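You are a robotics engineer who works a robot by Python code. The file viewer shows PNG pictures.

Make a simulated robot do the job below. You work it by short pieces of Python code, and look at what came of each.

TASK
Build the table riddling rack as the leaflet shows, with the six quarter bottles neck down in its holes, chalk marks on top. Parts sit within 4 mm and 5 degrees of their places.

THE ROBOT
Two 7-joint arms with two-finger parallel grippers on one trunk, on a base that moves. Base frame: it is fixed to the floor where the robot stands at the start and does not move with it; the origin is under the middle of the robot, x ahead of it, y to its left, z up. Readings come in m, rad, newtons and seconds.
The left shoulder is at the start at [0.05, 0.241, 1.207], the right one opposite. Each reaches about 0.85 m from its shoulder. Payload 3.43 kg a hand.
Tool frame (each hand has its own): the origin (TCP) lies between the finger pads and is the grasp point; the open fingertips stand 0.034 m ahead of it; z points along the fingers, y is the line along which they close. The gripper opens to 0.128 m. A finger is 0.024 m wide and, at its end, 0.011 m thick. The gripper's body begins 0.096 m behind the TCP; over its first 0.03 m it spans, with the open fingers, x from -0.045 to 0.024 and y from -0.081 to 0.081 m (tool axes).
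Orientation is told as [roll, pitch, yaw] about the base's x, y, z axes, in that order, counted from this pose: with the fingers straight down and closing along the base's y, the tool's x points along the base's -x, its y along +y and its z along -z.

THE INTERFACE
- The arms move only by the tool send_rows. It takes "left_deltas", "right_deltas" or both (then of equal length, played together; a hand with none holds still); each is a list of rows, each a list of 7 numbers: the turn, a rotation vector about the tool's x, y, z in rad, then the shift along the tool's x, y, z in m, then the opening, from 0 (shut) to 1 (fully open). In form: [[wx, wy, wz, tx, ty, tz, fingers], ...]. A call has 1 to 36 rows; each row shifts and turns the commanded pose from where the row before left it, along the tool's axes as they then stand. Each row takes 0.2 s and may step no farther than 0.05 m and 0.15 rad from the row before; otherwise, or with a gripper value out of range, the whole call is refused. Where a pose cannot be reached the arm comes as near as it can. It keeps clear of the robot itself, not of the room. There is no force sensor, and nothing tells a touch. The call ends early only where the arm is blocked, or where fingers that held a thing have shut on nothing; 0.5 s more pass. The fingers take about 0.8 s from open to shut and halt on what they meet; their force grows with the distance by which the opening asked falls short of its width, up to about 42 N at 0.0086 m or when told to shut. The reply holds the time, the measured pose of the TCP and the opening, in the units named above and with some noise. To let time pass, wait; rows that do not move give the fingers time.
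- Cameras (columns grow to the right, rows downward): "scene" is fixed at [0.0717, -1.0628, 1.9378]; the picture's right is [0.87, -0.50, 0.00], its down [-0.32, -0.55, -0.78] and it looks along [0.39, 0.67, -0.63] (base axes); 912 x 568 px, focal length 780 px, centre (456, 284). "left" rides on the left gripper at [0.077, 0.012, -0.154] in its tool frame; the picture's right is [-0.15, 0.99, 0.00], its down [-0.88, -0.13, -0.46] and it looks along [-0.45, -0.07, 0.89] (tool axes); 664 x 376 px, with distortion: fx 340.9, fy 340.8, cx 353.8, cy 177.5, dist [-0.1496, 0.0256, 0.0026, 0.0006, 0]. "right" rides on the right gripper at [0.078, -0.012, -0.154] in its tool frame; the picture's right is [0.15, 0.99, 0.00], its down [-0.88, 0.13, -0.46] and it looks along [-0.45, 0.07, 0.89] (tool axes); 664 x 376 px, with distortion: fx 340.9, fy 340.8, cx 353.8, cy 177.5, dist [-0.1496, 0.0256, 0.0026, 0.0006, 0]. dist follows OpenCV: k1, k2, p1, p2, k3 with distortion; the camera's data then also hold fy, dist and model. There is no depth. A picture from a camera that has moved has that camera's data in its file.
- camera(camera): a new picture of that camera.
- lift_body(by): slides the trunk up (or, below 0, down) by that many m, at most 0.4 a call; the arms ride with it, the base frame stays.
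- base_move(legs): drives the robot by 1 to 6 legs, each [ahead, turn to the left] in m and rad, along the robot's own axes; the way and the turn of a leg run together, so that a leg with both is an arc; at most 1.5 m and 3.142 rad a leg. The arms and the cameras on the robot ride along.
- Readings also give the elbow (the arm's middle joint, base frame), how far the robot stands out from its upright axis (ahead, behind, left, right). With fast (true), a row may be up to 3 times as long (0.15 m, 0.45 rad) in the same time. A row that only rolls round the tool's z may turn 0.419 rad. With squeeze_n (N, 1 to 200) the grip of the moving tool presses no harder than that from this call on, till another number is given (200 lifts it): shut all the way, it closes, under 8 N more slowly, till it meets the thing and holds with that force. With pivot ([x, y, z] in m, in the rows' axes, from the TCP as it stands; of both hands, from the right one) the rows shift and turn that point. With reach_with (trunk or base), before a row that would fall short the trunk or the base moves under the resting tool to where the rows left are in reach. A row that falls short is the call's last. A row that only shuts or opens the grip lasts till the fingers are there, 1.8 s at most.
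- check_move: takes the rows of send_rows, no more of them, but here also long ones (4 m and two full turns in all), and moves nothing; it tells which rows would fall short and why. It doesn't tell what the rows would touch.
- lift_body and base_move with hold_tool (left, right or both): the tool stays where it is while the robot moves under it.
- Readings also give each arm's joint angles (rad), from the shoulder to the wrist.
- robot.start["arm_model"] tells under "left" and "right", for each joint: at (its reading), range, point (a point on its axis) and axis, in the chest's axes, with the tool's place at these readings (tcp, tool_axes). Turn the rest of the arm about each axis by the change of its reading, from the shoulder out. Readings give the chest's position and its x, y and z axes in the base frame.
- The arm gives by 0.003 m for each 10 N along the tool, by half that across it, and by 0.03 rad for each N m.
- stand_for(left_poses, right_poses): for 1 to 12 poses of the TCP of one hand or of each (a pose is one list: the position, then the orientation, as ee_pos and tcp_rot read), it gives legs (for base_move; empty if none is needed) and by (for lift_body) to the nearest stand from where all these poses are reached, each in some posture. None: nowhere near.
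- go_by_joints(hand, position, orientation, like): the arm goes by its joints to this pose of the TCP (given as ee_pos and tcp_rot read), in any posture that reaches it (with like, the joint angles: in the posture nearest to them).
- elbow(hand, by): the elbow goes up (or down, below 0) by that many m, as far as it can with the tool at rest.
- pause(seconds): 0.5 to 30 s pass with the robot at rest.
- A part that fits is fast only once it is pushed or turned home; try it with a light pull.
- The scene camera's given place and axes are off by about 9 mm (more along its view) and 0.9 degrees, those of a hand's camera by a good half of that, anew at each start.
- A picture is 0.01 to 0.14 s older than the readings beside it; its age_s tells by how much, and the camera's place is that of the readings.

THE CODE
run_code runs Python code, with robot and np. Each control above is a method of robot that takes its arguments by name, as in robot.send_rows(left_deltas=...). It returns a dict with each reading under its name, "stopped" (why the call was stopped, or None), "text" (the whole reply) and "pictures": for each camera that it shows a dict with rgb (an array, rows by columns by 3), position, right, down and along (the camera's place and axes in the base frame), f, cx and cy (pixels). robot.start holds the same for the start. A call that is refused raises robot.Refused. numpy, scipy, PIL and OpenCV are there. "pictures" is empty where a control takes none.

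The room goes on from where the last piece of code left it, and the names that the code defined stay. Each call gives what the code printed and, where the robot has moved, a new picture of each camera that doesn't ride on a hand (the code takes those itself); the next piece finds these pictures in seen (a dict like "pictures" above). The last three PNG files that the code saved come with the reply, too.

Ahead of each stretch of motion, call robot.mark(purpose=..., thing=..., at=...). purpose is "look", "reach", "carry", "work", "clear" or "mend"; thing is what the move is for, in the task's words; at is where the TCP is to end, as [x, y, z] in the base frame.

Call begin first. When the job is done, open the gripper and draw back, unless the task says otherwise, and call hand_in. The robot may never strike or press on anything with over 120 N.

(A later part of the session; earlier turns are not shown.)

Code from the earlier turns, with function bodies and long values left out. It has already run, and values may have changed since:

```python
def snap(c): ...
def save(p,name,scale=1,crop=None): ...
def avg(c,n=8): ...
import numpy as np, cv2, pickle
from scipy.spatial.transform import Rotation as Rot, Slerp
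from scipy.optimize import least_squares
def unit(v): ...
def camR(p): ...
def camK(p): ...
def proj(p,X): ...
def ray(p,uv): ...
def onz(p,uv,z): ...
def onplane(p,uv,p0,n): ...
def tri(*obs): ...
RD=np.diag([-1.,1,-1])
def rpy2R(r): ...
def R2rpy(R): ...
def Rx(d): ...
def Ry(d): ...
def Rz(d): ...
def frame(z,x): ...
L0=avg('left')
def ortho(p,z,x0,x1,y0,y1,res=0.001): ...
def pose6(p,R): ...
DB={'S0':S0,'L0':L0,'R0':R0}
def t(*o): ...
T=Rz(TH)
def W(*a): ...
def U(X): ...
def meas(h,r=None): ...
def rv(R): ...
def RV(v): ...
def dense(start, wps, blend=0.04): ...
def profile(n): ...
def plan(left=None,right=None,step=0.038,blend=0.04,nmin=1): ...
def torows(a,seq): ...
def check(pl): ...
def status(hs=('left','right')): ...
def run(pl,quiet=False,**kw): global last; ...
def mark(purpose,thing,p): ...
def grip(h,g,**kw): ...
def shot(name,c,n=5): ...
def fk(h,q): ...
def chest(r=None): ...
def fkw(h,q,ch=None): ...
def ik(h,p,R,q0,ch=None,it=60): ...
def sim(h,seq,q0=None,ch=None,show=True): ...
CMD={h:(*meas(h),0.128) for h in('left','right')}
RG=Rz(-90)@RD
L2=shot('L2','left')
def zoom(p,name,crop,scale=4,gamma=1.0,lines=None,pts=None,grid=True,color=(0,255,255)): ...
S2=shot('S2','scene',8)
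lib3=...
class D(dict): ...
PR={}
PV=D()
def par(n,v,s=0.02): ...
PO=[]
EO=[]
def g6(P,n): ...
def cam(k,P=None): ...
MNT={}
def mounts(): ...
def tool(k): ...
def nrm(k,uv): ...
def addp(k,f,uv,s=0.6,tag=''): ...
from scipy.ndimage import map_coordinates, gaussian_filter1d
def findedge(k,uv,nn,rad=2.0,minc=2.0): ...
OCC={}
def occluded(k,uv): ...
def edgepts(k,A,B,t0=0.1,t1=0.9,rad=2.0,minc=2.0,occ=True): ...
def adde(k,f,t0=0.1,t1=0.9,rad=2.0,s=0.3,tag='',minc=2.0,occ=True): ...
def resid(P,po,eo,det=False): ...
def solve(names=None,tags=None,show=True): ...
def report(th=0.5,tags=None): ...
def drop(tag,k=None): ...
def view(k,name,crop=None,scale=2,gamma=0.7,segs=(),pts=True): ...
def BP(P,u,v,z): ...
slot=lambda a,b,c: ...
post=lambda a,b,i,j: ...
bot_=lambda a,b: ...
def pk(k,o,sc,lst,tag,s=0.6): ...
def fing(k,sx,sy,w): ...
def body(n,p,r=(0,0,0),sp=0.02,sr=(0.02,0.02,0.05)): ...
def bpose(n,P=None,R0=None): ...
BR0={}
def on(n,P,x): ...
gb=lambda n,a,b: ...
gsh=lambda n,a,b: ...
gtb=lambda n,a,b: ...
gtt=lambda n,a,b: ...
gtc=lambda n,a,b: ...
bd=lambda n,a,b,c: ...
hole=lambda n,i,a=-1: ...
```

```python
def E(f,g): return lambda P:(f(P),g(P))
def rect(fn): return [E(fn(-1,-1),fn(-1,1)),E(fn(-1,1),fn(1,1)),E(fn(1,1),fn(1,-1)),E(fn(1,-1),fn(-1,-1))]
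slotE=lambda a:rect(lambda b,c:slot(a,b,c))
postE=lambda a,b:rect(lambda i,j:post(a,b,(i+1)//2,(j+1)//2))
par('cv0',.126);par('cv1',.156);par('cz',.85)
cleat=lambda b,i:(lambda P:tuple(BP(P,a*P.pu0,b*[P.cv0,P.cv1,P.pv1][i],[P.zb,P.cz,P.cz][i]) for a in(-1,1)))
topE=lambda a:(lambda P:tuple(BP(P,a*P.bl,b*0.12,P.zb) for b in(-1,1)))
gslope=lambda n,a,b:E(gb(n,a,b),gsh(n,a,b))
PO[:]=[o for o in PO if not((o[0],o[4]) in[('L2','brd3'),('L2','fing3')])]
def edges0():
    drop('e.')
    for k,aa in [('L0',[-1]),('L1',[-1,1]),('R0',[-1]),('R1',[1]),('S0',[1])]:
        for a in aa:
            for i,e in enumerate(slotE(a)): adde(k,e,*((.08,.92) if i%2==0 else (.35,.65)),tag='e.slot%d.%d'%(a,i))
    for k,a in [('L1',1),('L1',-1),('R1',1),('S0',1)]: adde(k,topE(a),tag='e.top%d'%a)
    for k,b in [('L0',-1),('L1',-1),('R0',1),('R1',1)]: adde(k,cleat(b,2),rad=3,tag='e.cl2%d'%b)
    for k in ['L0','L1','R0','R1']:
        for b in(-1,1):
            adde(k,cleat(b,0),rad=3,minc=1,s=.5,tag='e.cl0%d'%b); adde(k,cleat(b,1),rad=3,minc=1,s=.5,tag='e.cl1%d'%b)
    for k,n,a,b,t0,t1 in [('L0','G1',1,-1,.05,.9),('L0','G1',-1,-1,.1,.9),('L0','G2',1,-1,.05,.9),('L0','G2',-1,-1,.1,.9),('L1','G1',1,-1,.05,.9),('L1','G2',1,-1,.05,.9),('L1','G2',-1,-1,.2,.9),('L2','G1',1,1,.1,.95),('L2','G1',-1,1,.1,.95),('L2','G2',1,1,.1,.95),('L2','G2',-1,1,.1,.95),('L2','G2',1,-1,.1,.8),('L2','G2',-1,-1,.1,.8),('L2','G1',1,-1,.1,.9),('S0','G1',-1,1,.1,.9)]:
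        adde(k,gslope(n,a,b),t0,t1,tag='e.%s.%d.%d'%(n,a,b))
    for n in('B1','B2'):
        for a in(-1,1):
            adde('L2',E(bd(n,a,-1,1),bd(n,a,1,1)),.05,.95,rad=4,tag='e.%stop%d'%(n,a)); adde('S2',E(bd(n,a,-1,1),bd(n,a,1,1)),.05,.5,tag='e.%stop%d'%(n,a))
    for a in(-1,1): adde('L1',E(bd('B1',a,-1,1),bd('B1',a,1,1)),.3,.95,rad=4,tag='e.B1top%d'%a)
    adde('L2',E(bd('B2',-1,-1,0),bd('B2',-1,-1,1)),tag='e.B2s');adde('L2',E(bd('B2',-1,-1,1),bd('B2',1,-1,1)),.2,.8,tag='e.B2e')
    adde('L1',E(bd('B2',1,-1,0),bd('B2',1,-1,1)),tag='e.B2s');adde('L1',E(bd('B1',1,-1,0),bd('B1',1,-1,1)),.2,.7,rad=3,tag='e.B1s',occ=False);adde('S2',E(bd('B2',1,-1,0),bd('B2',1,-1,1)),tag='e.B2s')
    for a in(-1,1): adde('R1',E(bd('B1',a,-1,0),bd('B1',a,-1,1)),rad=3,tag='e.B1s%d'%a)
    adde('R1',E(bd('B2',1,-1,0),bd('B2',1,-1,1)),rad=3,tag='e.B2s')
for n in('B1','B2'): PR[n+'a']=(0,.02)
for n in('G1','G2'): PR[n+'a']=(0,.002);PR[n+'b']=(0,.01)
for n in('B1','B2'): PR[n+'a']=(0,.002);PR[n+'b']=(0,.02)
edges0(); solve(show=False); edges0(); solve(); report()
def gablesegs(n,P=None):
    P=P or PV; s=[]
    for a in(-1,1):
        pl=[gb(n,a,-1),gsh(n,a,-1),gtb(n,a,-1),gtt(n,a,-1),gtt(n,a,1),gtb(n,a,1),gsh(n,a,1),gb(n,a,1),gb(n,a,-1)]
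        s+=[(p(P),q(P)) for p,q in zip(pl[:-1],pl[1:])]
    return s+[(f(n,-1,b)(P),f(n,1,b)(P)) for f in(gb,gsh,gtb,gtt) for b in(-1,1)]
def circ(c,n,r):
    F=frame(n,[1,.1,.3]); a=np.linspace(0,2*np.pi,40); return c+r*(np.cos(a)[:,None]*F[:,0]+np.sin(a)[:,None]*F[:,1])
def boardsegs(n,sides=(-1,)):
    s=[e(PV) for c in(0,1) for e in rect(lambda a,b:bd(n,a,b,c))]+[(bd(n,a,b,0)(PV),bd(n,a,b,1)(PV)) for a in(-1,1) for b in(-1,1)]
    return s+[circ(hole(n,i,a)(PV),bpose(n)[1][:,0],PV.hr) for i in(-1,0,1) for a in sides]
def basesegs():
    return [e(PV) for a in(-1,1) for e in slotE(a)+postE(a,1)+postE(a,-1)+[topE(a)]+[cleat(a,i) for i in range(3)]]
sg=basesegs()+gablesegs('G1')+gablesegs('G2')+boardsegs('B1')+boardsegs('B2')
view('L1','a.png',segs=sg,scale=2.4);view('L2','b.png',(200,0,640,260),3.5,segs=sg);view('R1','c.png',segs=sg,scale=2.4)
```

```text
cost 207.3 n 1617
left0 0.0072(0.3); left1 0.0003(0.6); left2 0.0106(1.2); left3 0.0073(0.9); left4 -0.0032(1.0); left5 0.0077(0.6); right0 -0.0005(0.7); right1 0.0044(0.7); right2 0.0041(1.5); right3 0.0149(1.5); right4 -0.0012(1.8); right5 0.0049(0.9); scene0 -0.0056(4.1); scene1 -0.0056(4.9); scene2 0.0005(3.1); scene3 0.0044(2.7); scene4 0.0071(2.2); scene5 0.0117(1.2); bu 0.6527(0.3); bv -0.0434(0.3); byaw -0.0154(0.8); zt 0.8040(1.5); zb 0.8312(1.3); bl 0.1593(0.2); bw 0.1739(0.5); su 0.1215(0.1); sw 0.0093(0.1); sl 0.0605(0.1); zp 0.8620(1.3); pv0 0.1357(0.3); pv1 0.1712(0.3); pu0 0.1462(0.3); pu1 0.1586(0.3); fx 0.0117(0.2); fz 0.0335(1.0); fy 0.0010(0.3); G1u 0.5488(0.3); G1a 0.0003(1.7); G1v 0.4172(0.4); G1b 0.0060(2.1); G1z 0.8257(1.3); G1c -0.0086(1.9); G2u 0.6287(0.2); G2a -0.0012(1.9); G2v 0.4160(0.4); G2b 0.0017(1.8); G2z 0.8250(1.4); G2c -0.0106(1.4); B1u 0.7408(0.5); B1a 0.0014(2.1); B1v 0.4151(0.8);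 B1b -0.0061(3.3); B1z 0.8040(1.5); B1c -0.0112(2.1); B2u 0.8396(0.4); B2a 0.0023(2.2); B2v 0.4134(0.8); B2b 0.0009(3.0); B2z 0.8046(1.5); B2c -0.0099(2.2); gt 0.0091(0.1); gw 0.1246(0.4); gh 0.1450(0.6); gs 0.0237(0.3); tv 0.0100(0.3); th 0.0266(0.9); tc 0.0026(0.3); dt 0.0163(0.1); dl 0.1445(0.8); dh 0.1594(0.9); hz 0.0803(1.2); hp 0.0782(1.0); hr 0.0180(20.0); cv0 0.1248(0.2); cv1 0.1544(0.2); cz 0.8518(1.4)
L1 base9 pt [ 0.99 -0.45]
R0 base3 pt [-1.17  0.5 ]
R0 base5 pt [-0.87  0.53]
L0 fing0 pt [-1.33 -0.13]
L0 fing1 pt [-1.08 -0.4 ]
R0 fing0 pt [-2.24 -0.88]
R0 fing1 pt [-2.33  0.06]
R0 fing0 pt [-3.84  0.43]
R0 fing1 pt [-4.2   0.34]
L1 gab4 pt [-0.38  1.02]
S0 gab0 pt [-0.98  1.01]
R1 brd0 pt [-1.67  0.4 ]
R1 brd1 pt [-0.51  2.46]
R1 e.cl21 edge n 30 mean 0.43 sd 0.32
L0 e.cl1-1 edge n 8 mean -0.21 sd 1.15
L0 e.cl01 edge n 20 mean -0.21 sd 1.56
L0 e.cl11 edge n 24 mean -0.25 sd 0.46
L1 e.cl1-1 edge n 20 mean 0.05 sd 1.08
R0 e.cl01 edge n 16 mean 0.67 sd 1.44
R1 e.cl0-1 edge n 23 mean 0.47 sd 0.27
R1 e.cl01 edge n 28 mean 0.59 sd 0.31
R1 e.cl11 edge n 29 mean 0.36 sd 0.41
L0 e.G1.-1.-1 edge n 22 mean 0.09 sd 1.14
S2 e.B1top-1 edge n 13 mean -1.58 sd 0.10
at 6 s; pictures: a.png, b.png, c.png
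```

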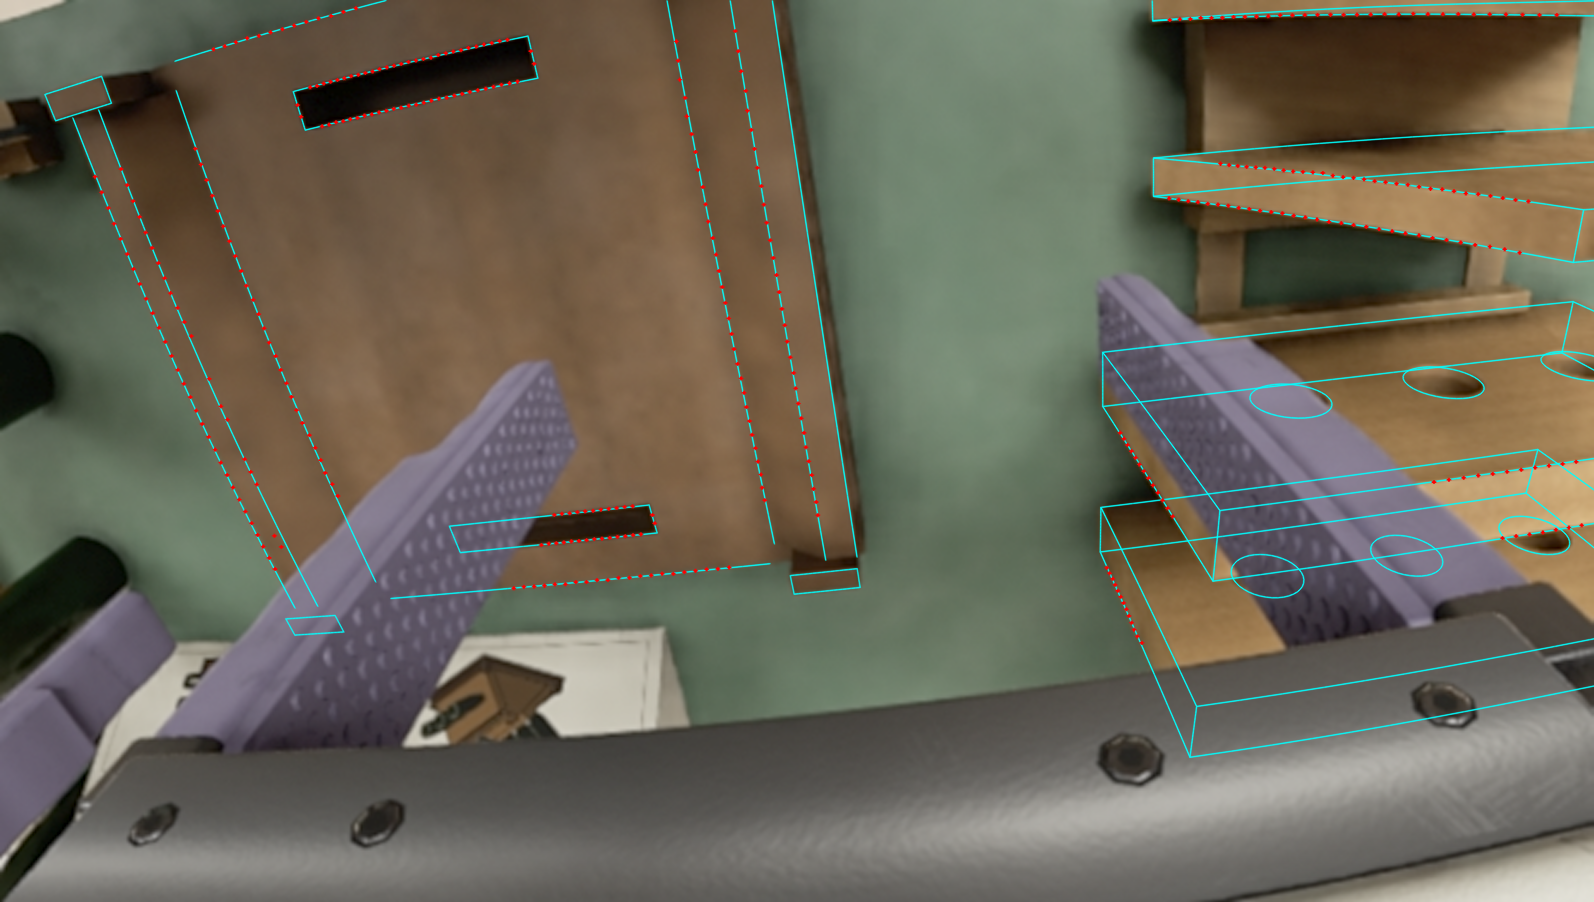

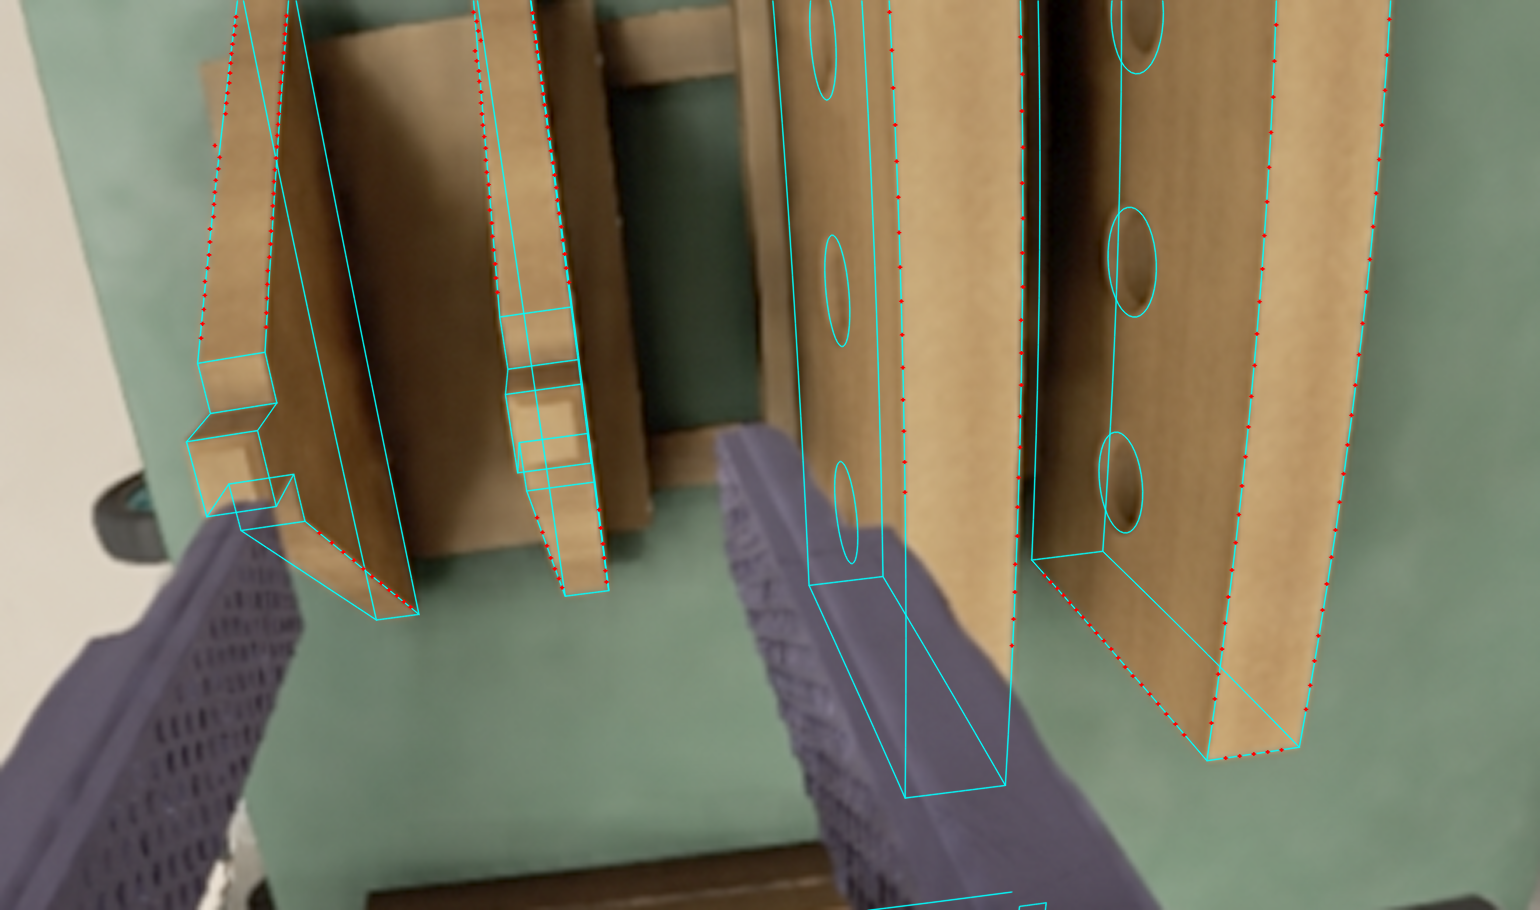

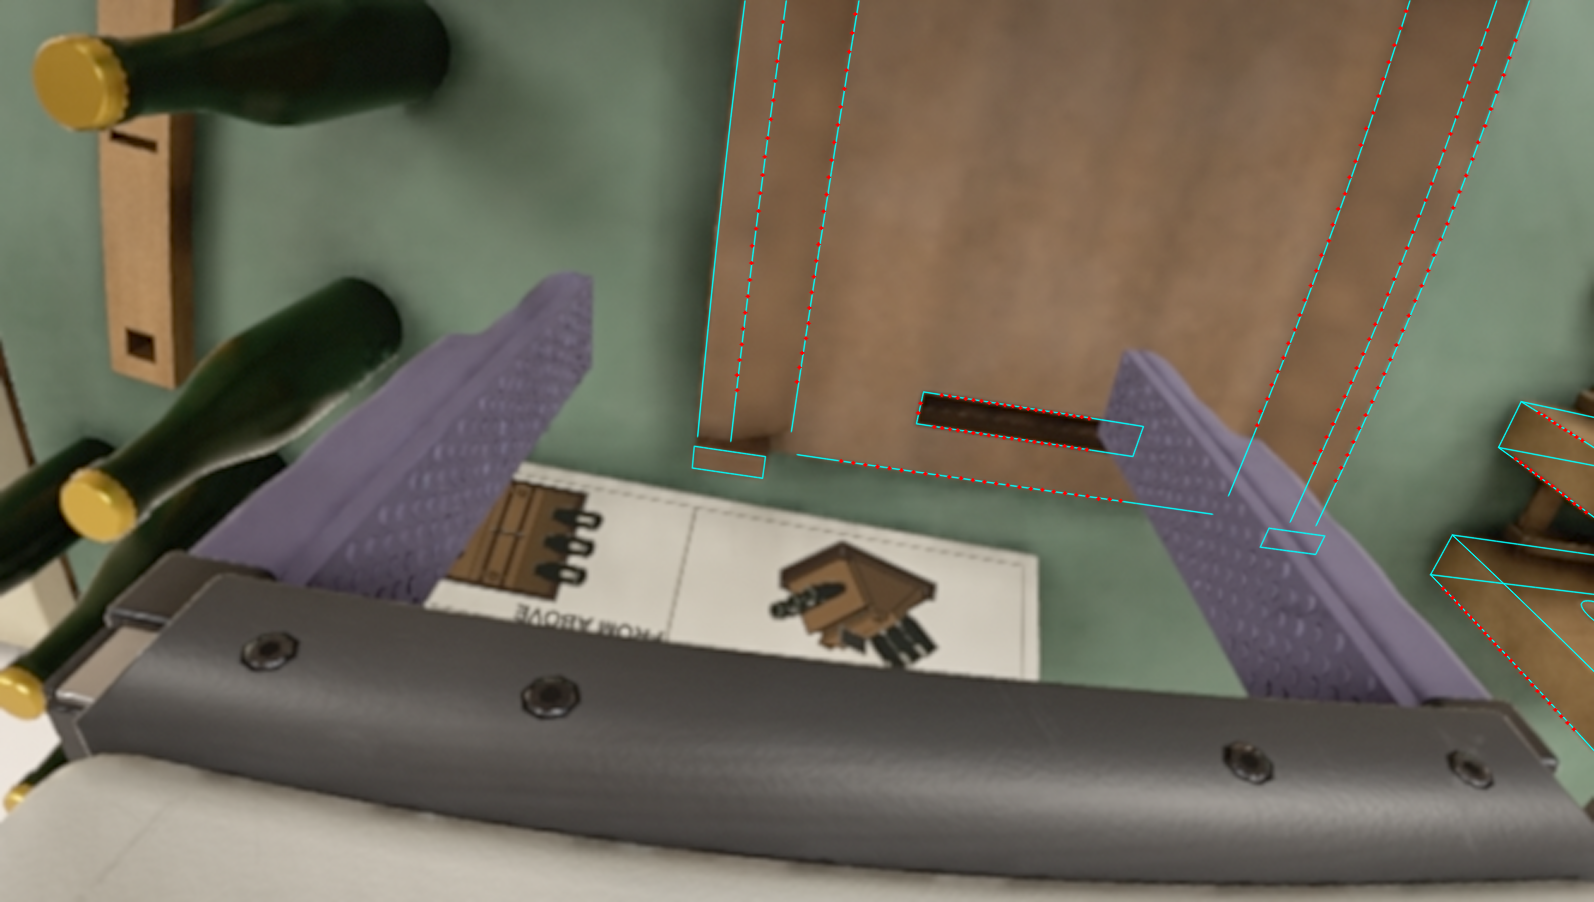

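```python
def now(h):
    p=snap(h); p['cam']=h; return tool(p)
def dev(h):
    p,R=now(h); print(h,'true p',p,'dev mm',((p-CMD[h][0])*1e3).round(2),'deg',np.degrees(rv(R@CMD[h][1].T)).round(2)); return p-CMD[h][0]
dev('left');dev('right')
gp=np.array([PV.G2u,PV.G2v,0.955]); gR=Rz(np.degrees(-0.0105))@RG
pl=plan(left=[(gp+[0,0,0.09],gR,0.055),(gp,gR,0.05)],step=0.03)
print(check(pl))
mark('reach','gable of the riddling rack',gp)
run(pl); dev('left')
shot('L3','left'); mounts()
view('L3','a.png',segs=sg,scale=2.4)
```

```text
left true p [0.6225 0.4304 1.1254] dev mm [-0.45  0.41  0.37] deg [0.12 0.1  0.22]
right true p [ 0.8643 -0.3249  1.0989] dev mm [-0.73  0.13 -1.13] deg [-0.12  0.16  0.2 ]
every row is in reach
left p [0.6273 0.417  0.9558] err mm [-1.4  1.   0.8] rot deg [-0.06  0.12 -0.23] w 0.0513 
   q [1.566, 1.475, -1.607, 1.724, 1.564, -1.529, -1.346] elb [0.3299 0.4726 1.2046]
  t 8.4 chest [ 0.2383 -0.0802  1.2063] stopped None
left true p [0.6281 0.4154 0.9556] dev mm [-0.58 -0.62  0.61] deg [-0.01 -0.04 -0.23]
at 8 s; pictures: scene, a.png
```

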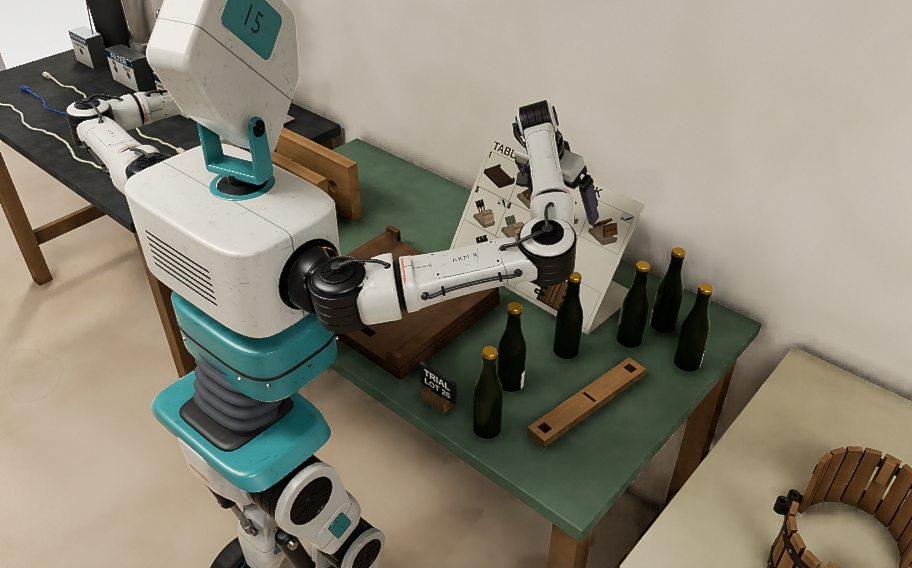

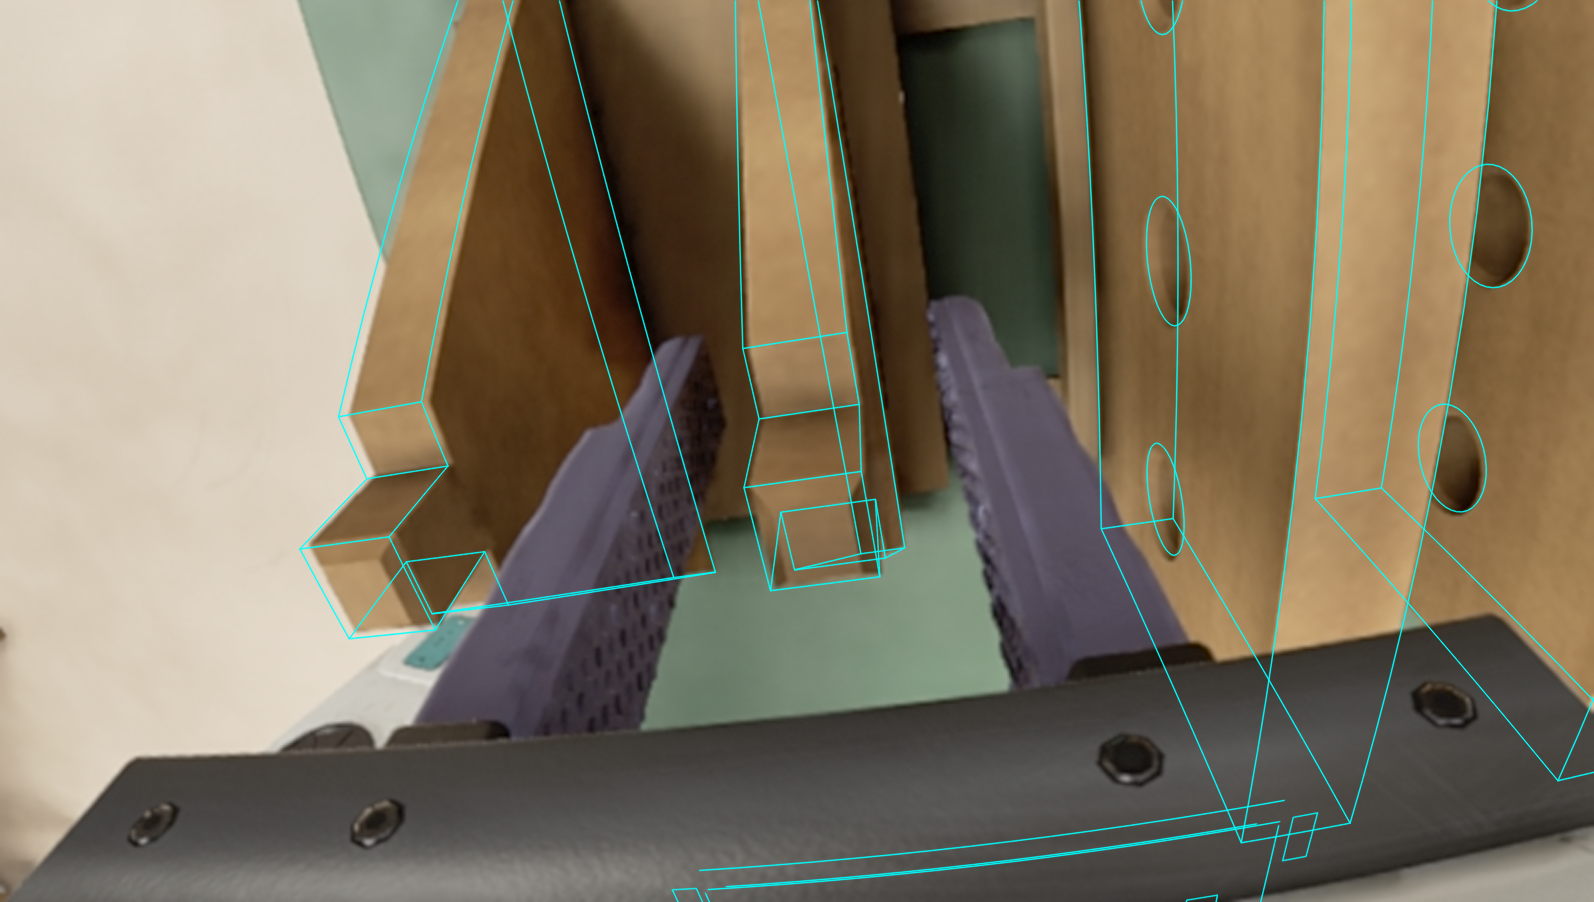

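```python
def loose(k,s=0.0003,a=0.0007):
    for i in range(6): par(k+'_%d'%i,0,s if i<3 else a)
for k in ['L0','L1','L2','L3','R0','R1']: loose(k)
def gabletop(k,n,rad=4,tag=None,full=True):
    tag=tag or 'e.'+n
    for a in(-1,1):
        adde(k,gslope(n,a,1),.1,.95,rad,tag=tag+'s%d'%a)
        adde(k,E(gsh(n,a,1),gtb(n,a,1)),.2,.8,rad,tag=tag+'sh%d'%a)
        adde(k,E(gtb(n,a,1),gtt(n,a,1)),.2,.8,rad,tag=tag+'t%d'%a)
    adde(k,E(gtt(n,-1,1),gtt(n,-1,-1)),.2,.8,rad,tag=tag+'tt')
    for f,nm in((gsh,'x1'),(gtb,'x2'),(gtt,'x3')): adde(k,E(f(n,-1,1),f(n,1,1)),.2,.8,min(rad,2.5),tag=tag+nm,minc=1.5)
def eL3(rad):
    drop('e.','L3')
    for n in('G1','G2'): gabletop('L3',n,rad)
    for a in(-1,1): adde('L3',E(bd('B1',a,-1,1),bd('B1',a,1,1)),.3,.8,rad=rad,tag='e.B1top%d'%a)
drop('e.B1top-1','S2');drop('e.G1.-1.-1','L0');drop('e.cl01','L0');drop('e.cl01','R0')
eL3(4); solve(show=False); eL3(2); solve(); report()
mark('reach','gable of the riddling rack',gp)
grip('left',0.0); dev('left')
shot('L4','left')
sg=basesegs()+gablesegs('G1')+gablesegs('G2')+boardsegs('B1')+boardsegs('B2')
view('L3','a.png',(100,0,450,280),segs=sg,scale=4);view('L4','b.png',(100,0,450,280),segs=sg,scale=4)
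```

```text
cost 128.7 n 1822
left0 0.0063(0.3); left1 0.0001(0.6); left2 0.0104(1.5); left3 0.0071(1.1); left4 -0.0023(1.0); left5 0.0064(1.3); right0 -0.0014(0.7); right1 0.0034(0.8); right2 0.0028(1.6); right3 0.0107(1.9); right4 -0.0027(1.9); right5 0.0011(1.4); scene0 -0.0066(4.3); scene1 0.0043(4.8); scene2 -0.0020(3.4); scene3 0.0096(2.6); scene4 0.0083(2.3); scene5 0.0072(1.4); bu 0.6534(0.5); bv -0.0443(0.3); byaw -0.0122(1.4); zt 0.8022(1.7); zb 0.8299(1.5); bl 0.1599(0.2); bw 0.1743(0.5); su 0.1220(0.2); sw 0.0093(0.1); sl 0.0606(0.1); zp 0.8608(1.5); pv0 0.1361(0.3); pv1 0.1717(0.3); pu0 0.1468(0.3); pu1 0.1594(0.3); fx 0.0117(0.2); fz 0.0335(1.0); fy 0.0008(0.4); G1u 0.5485(0.4); G1a -0.0016(1.6); G1v 0.4170(0.6); G1b 0.0016(2.1); G1z 0.8240(1.5); G1c -0.0078(2.3); G2u 0.6285(0.3); G2a -0.0016(1.7); G2v 0.4161(0.5); G2b 0.0013(1.4); G2z 0.8241(1.5); G2c -0.0106(1.7); B1u 0.7396(0.6); B1a 0.0009(1.9); B1v 0.4153(0.9); B1b -0.0015(2.9); B1z 0.8040(1.7); B1c -0.0113(2.1); B2u 0.8395(0.6); B2a 0.0006(1.8); B2v 0.4142(0.9); B2b -0.0011(2.9); B2z 0.8044(1.7); B2c -0.0108(2.4); gt 0.0090(0.0); gw 0.1247(0.4); gh 0.1452(0.5); gs 0.0233(0.2); tv 0.0099(0.2); th 0.0268(0.3); tc 0.0025(0.3); dt 0.0162(0.1); dl 0.1450(0.8); dh 0.1597(0.9); hz 0.0802(1.2); hp 0.0790(1.0); hr 0.0180(20.0); cv0 0.1253(0.2); cv1 0.1549(0.2); cz 0.8508(1.5)
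L1 base9 pt [ 1.18 -0.23]
R0 base3 pt [-0.87  0.53]
R0 fing0 pt [0.58 0.82]
L1 gab4 pt [-0.58  0.91]
S0 gab0 pt [-0.79  0.84]
R1 brd0 pt [-1.45  0.24]
R1 brd1 pt [-0.48  2.1 ]
L0 e.cl1-1 edge n 8 mean -0.34 sd 1.16
L1 e.cl1-1 edge n 20 mean 0.07 sd 1.12
L0 e.G2.-1.-1 edge n 19 mean -0.42 sd 0.40
L3 e.G1s-1 edge n 25 mean -0.26 sd 0.75
L3 e.G2x1 edge n 8 mean 0.27 sd 0.60
left p [0.6277 0.4168 0.9558] err mm [-1.1  0.8  0.8] rot deg [-0.06  0.   -0.23] w 0.0175 
   q [1.564, 1.477, -1.607, 1.726, 1.564, -1.527, -1.344] elb [0.3299 0.4726 1.2046]
  t 9.2 chest [ 0.2384 -0.0803  1.2063] stopped None
left true p [0.6279 0.4149 0.9551] dev mm [-0.86 -1.04  0.08] deg [ 0.03 -0.08 -0.22]
at 9 s; pictures: scene, a.png, b.png
```

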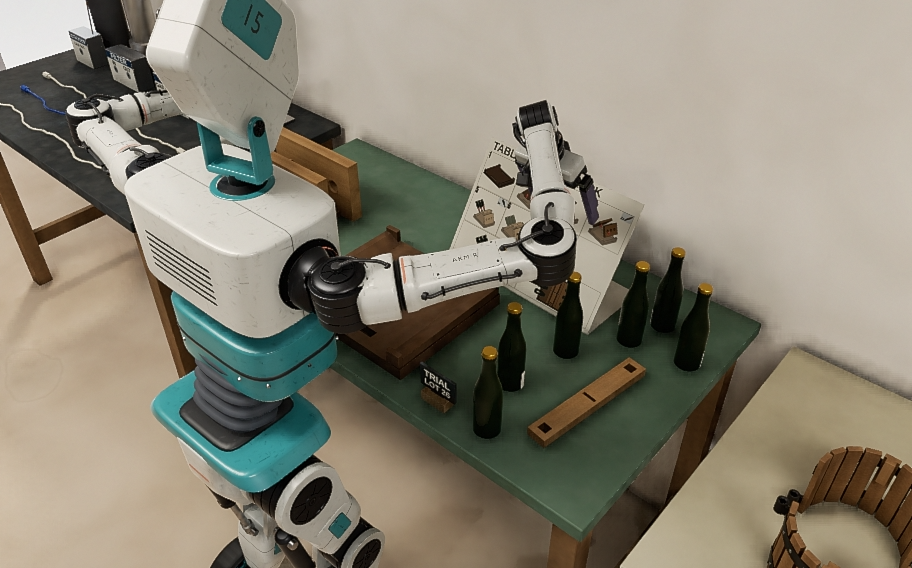

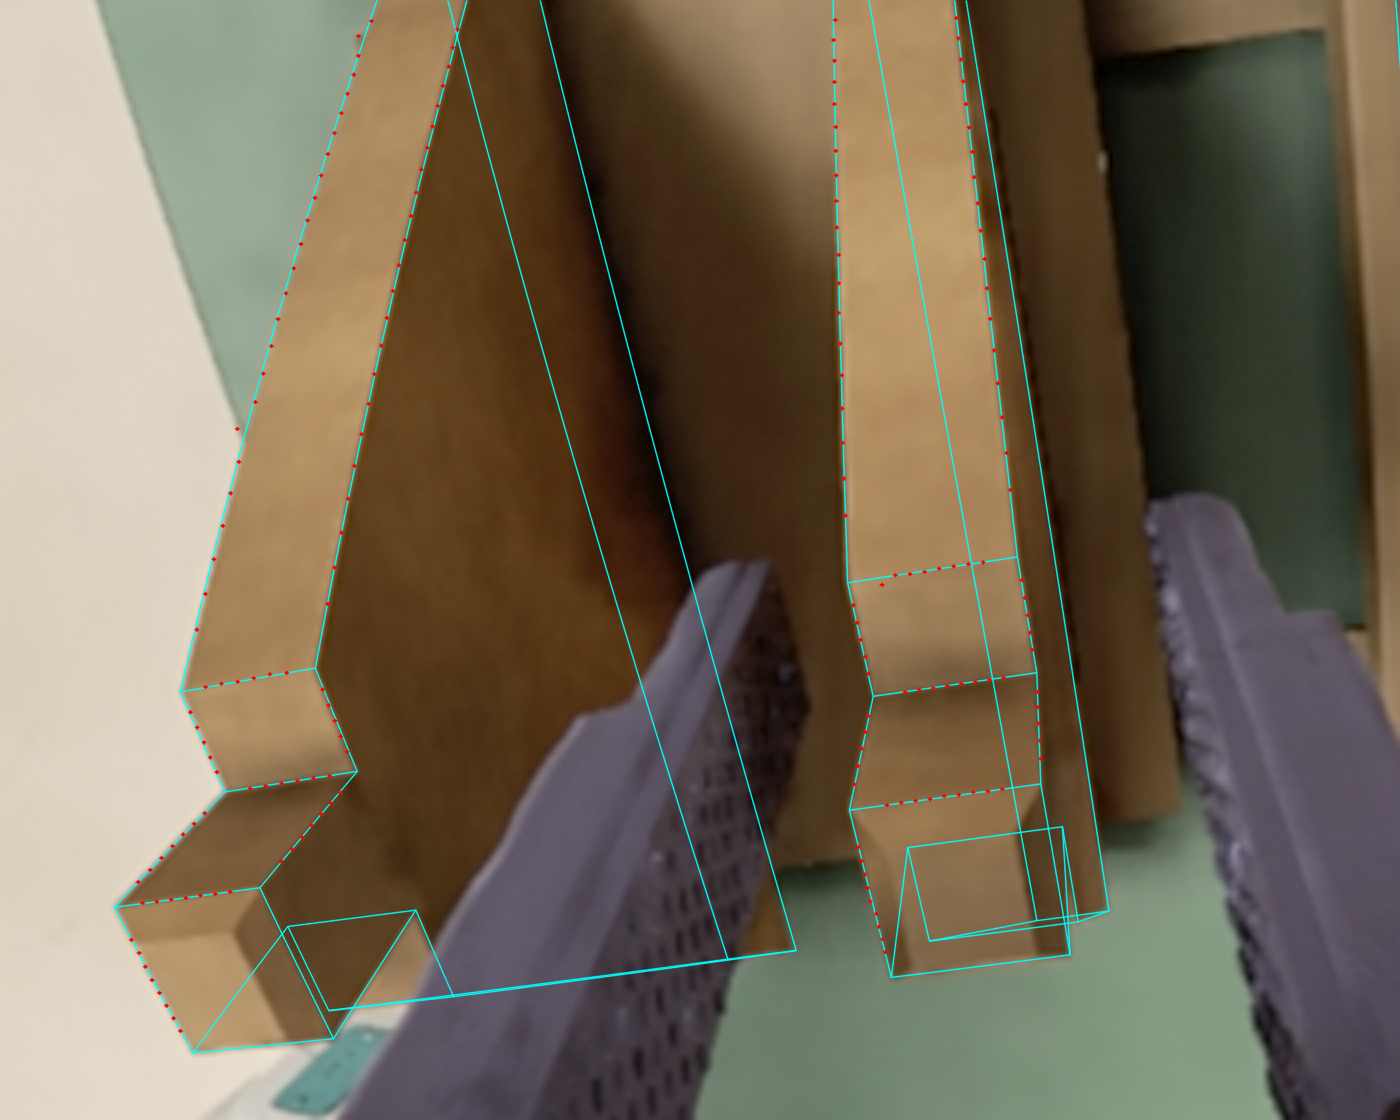

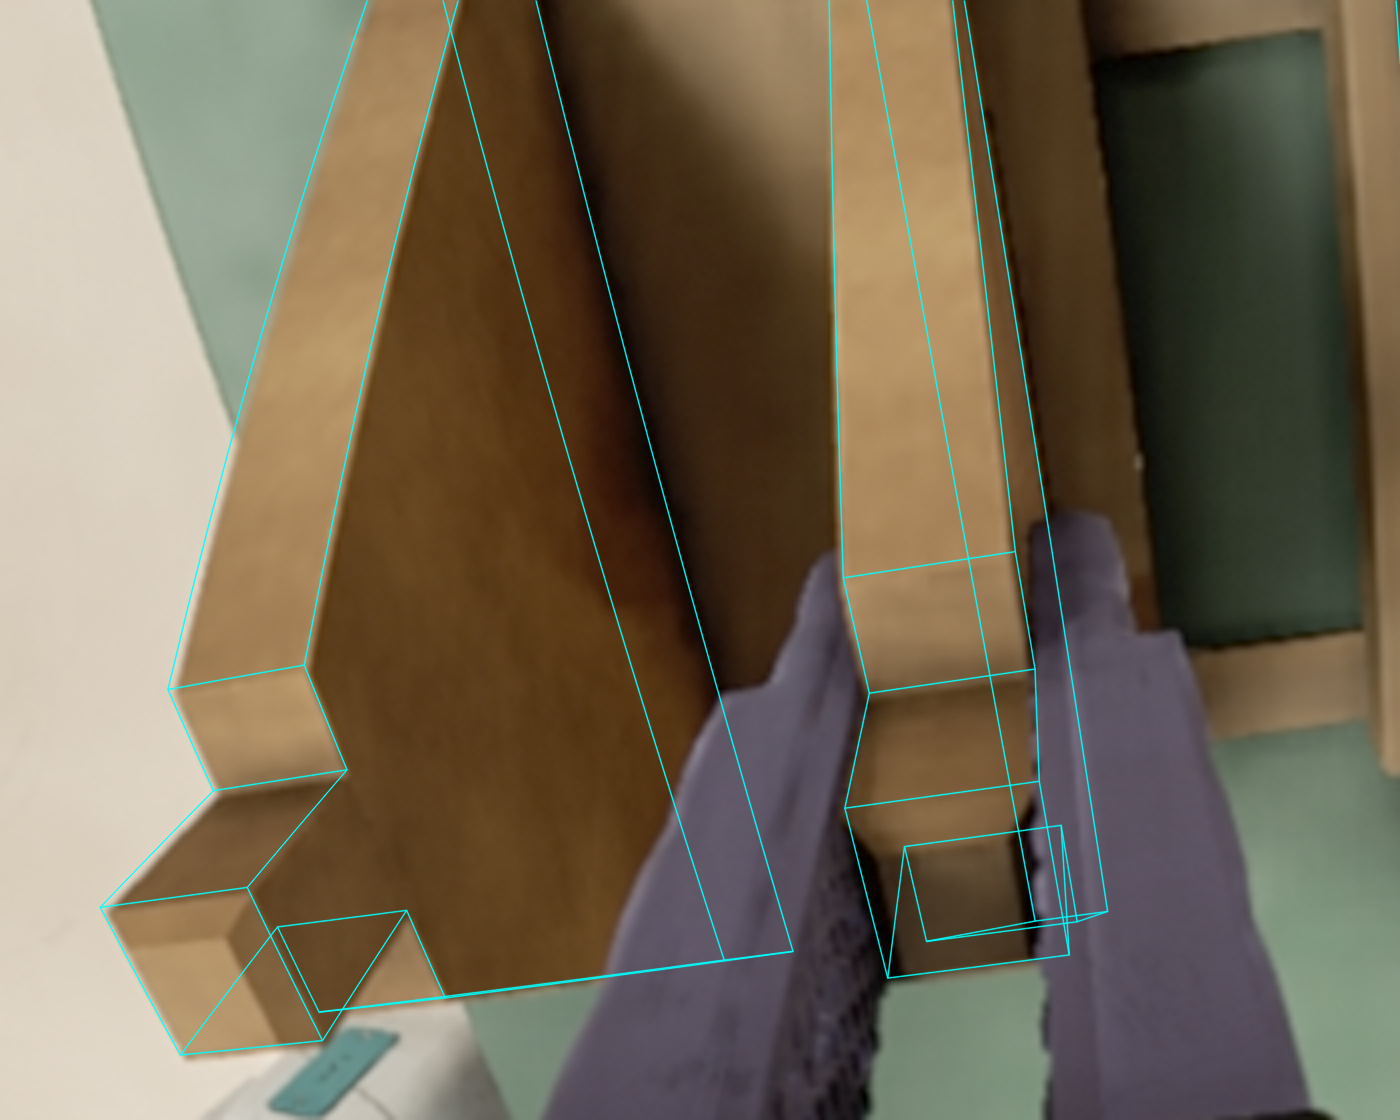

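```python
def inv(t,R): return -R.T@t,R.T
def mul(a,b): return a[0]+a[1]@b[0],a[1]@b[1]
GT=mul(inv(*bpose('G2')),tool('L4'))  # tool in gable frame
print(GT)
def gable_target(a,dz): return mul((BP(PV,a*PV.su,0,PV.zb+dz),RV([0,0,PV.byaw])),GT)
hp,hR=gable_target(1,0.032)
p0,R0_,_=CMD['left']
cS=cam('S0')
rc=[onz(cS,(440+a/4,230+b/4),PV.zt+0.026) for a,b in[(352,790),(757,510),(824,555),(418,845)]]; print(np.array(rc),np.mean(rc,0))
ryaw=np.degrees(np.arctan2(*(rc[1]+rc[2]-rc[0]-rc[3])[1::-1])); print(ryaw)
rh=np.r_[np.mean(rc,0)[:2],1.08]
pl=plan(left=[(p0+[0,0,0.095],R0_,0),([0.65,0.12,p0[2]+0.095],hR,0),(hp+[0,0,0.05],hR,0),(hp,hR,0)],blend=[0.04,0.08,0.03])
n=len(pl['left'])
pl.update(plan(right=[(rh,Rz(ryaw)@RD,0.10)],nmin=n))
print(n,check(pl)); sim('left',pl['left']); sim('right',pl['right'])
```

```text
(array([-0.0008, -0.0013,  0.131 ]), array([[ 0.0036,  1.    ,  0.0027],
       [ 1.    , -0.0036,  0.0021],
       [ 0.0021,  0.0027, -1.    ]]))
[[ 0.5384 -0.5004  0.8282]
 [ 0.8226 -0.5461  0.8282]
 [ 0.8162 -0.5884  0.8282]
 [ 0.5316 -0.5426  0.8282]] [ 0.6772 -0.5444  0.8282]
-9.147710465601707
19 every row is in reach
left maxerr 0.0001 q [ 1.62  0.16 -1.58  1.17  1.62 -1.59 -0.59] margins [1.24 0.56 0.97 0.53 1.13 0.22 1.66] elb [0.595 0.194 1.222]
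right maxerr 0.0001 q [ 1.8   1.29 -1.51  1.57 -1.5   1.85 -2.68] margins [1.17 1.15 1.05 0.91 1.06 0.16 0.33] elb [ 0.397 -0.612  1.232]
at 9 s; pictures: scene
```

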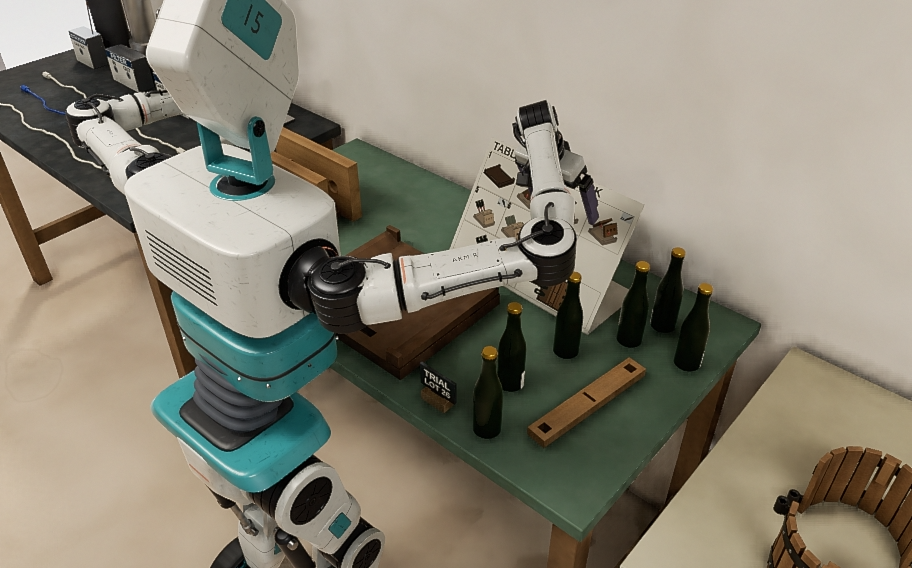

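```python
mark('carry','gable of the riddling rack',gable_target(1,0)[0])
run(pl); dev('left'); dev('right')
shot('L5','left');shot('R5','right');shot('S5','scene'); mounts()
def held(n,k,rel,sp=0.002,sr=0.02):
    t,R=mul(tool(k),inv(*rel)); BR0[n]=R; body(n,t,sp=sp,sr=sr)
held('H1','L5',GT)
sg=basesegs()+gablesegs('H1')
view('L5','a.png',segs=sg,scale=2.4);view('R5','b.png',segs=sg,scale=2.4);view('S5','c.png',(330,150,530,390),5,segs=sg)
```

```text
left p [ 0.7755 -0.0465  0.9941] err mm [1.  0.6 1.2] rot deg [-0.18 -0.07  0.24] w 0.0175 
   q [1.632, 0.162, -1.593, 1.168, 1.628, -1.58, -0.588] elb [0.5939 0.1941 1.2267]
right p [ 0.6759 -0.5434  1.0788] err mm [-1.3  1.  -1.2] rot deg [ 0.09 -0.19  0.07] w 0.0999 
   q [1.719, 1.286, -1.412, 1.58, -1.525, 1.871, -2.67] elb [ 0.3955 -0.6139  1.2242]
  t 13.5 chest [ 0.2384 -0.0803  1.2064] stopped None
left true p [ 0.7741 -0.0475  0.9927] dev mm [-0.41 -0.42 -0.24] deg [-0.28 -0.09  0.12]
right true p [ 0.677  -0.543   1.0801] dev mm [-0.21  1.41  0.15] deg [-0.09 -0.12  0.17]
at 13 s; pictures: scene, a.png, b.png, c.png
```

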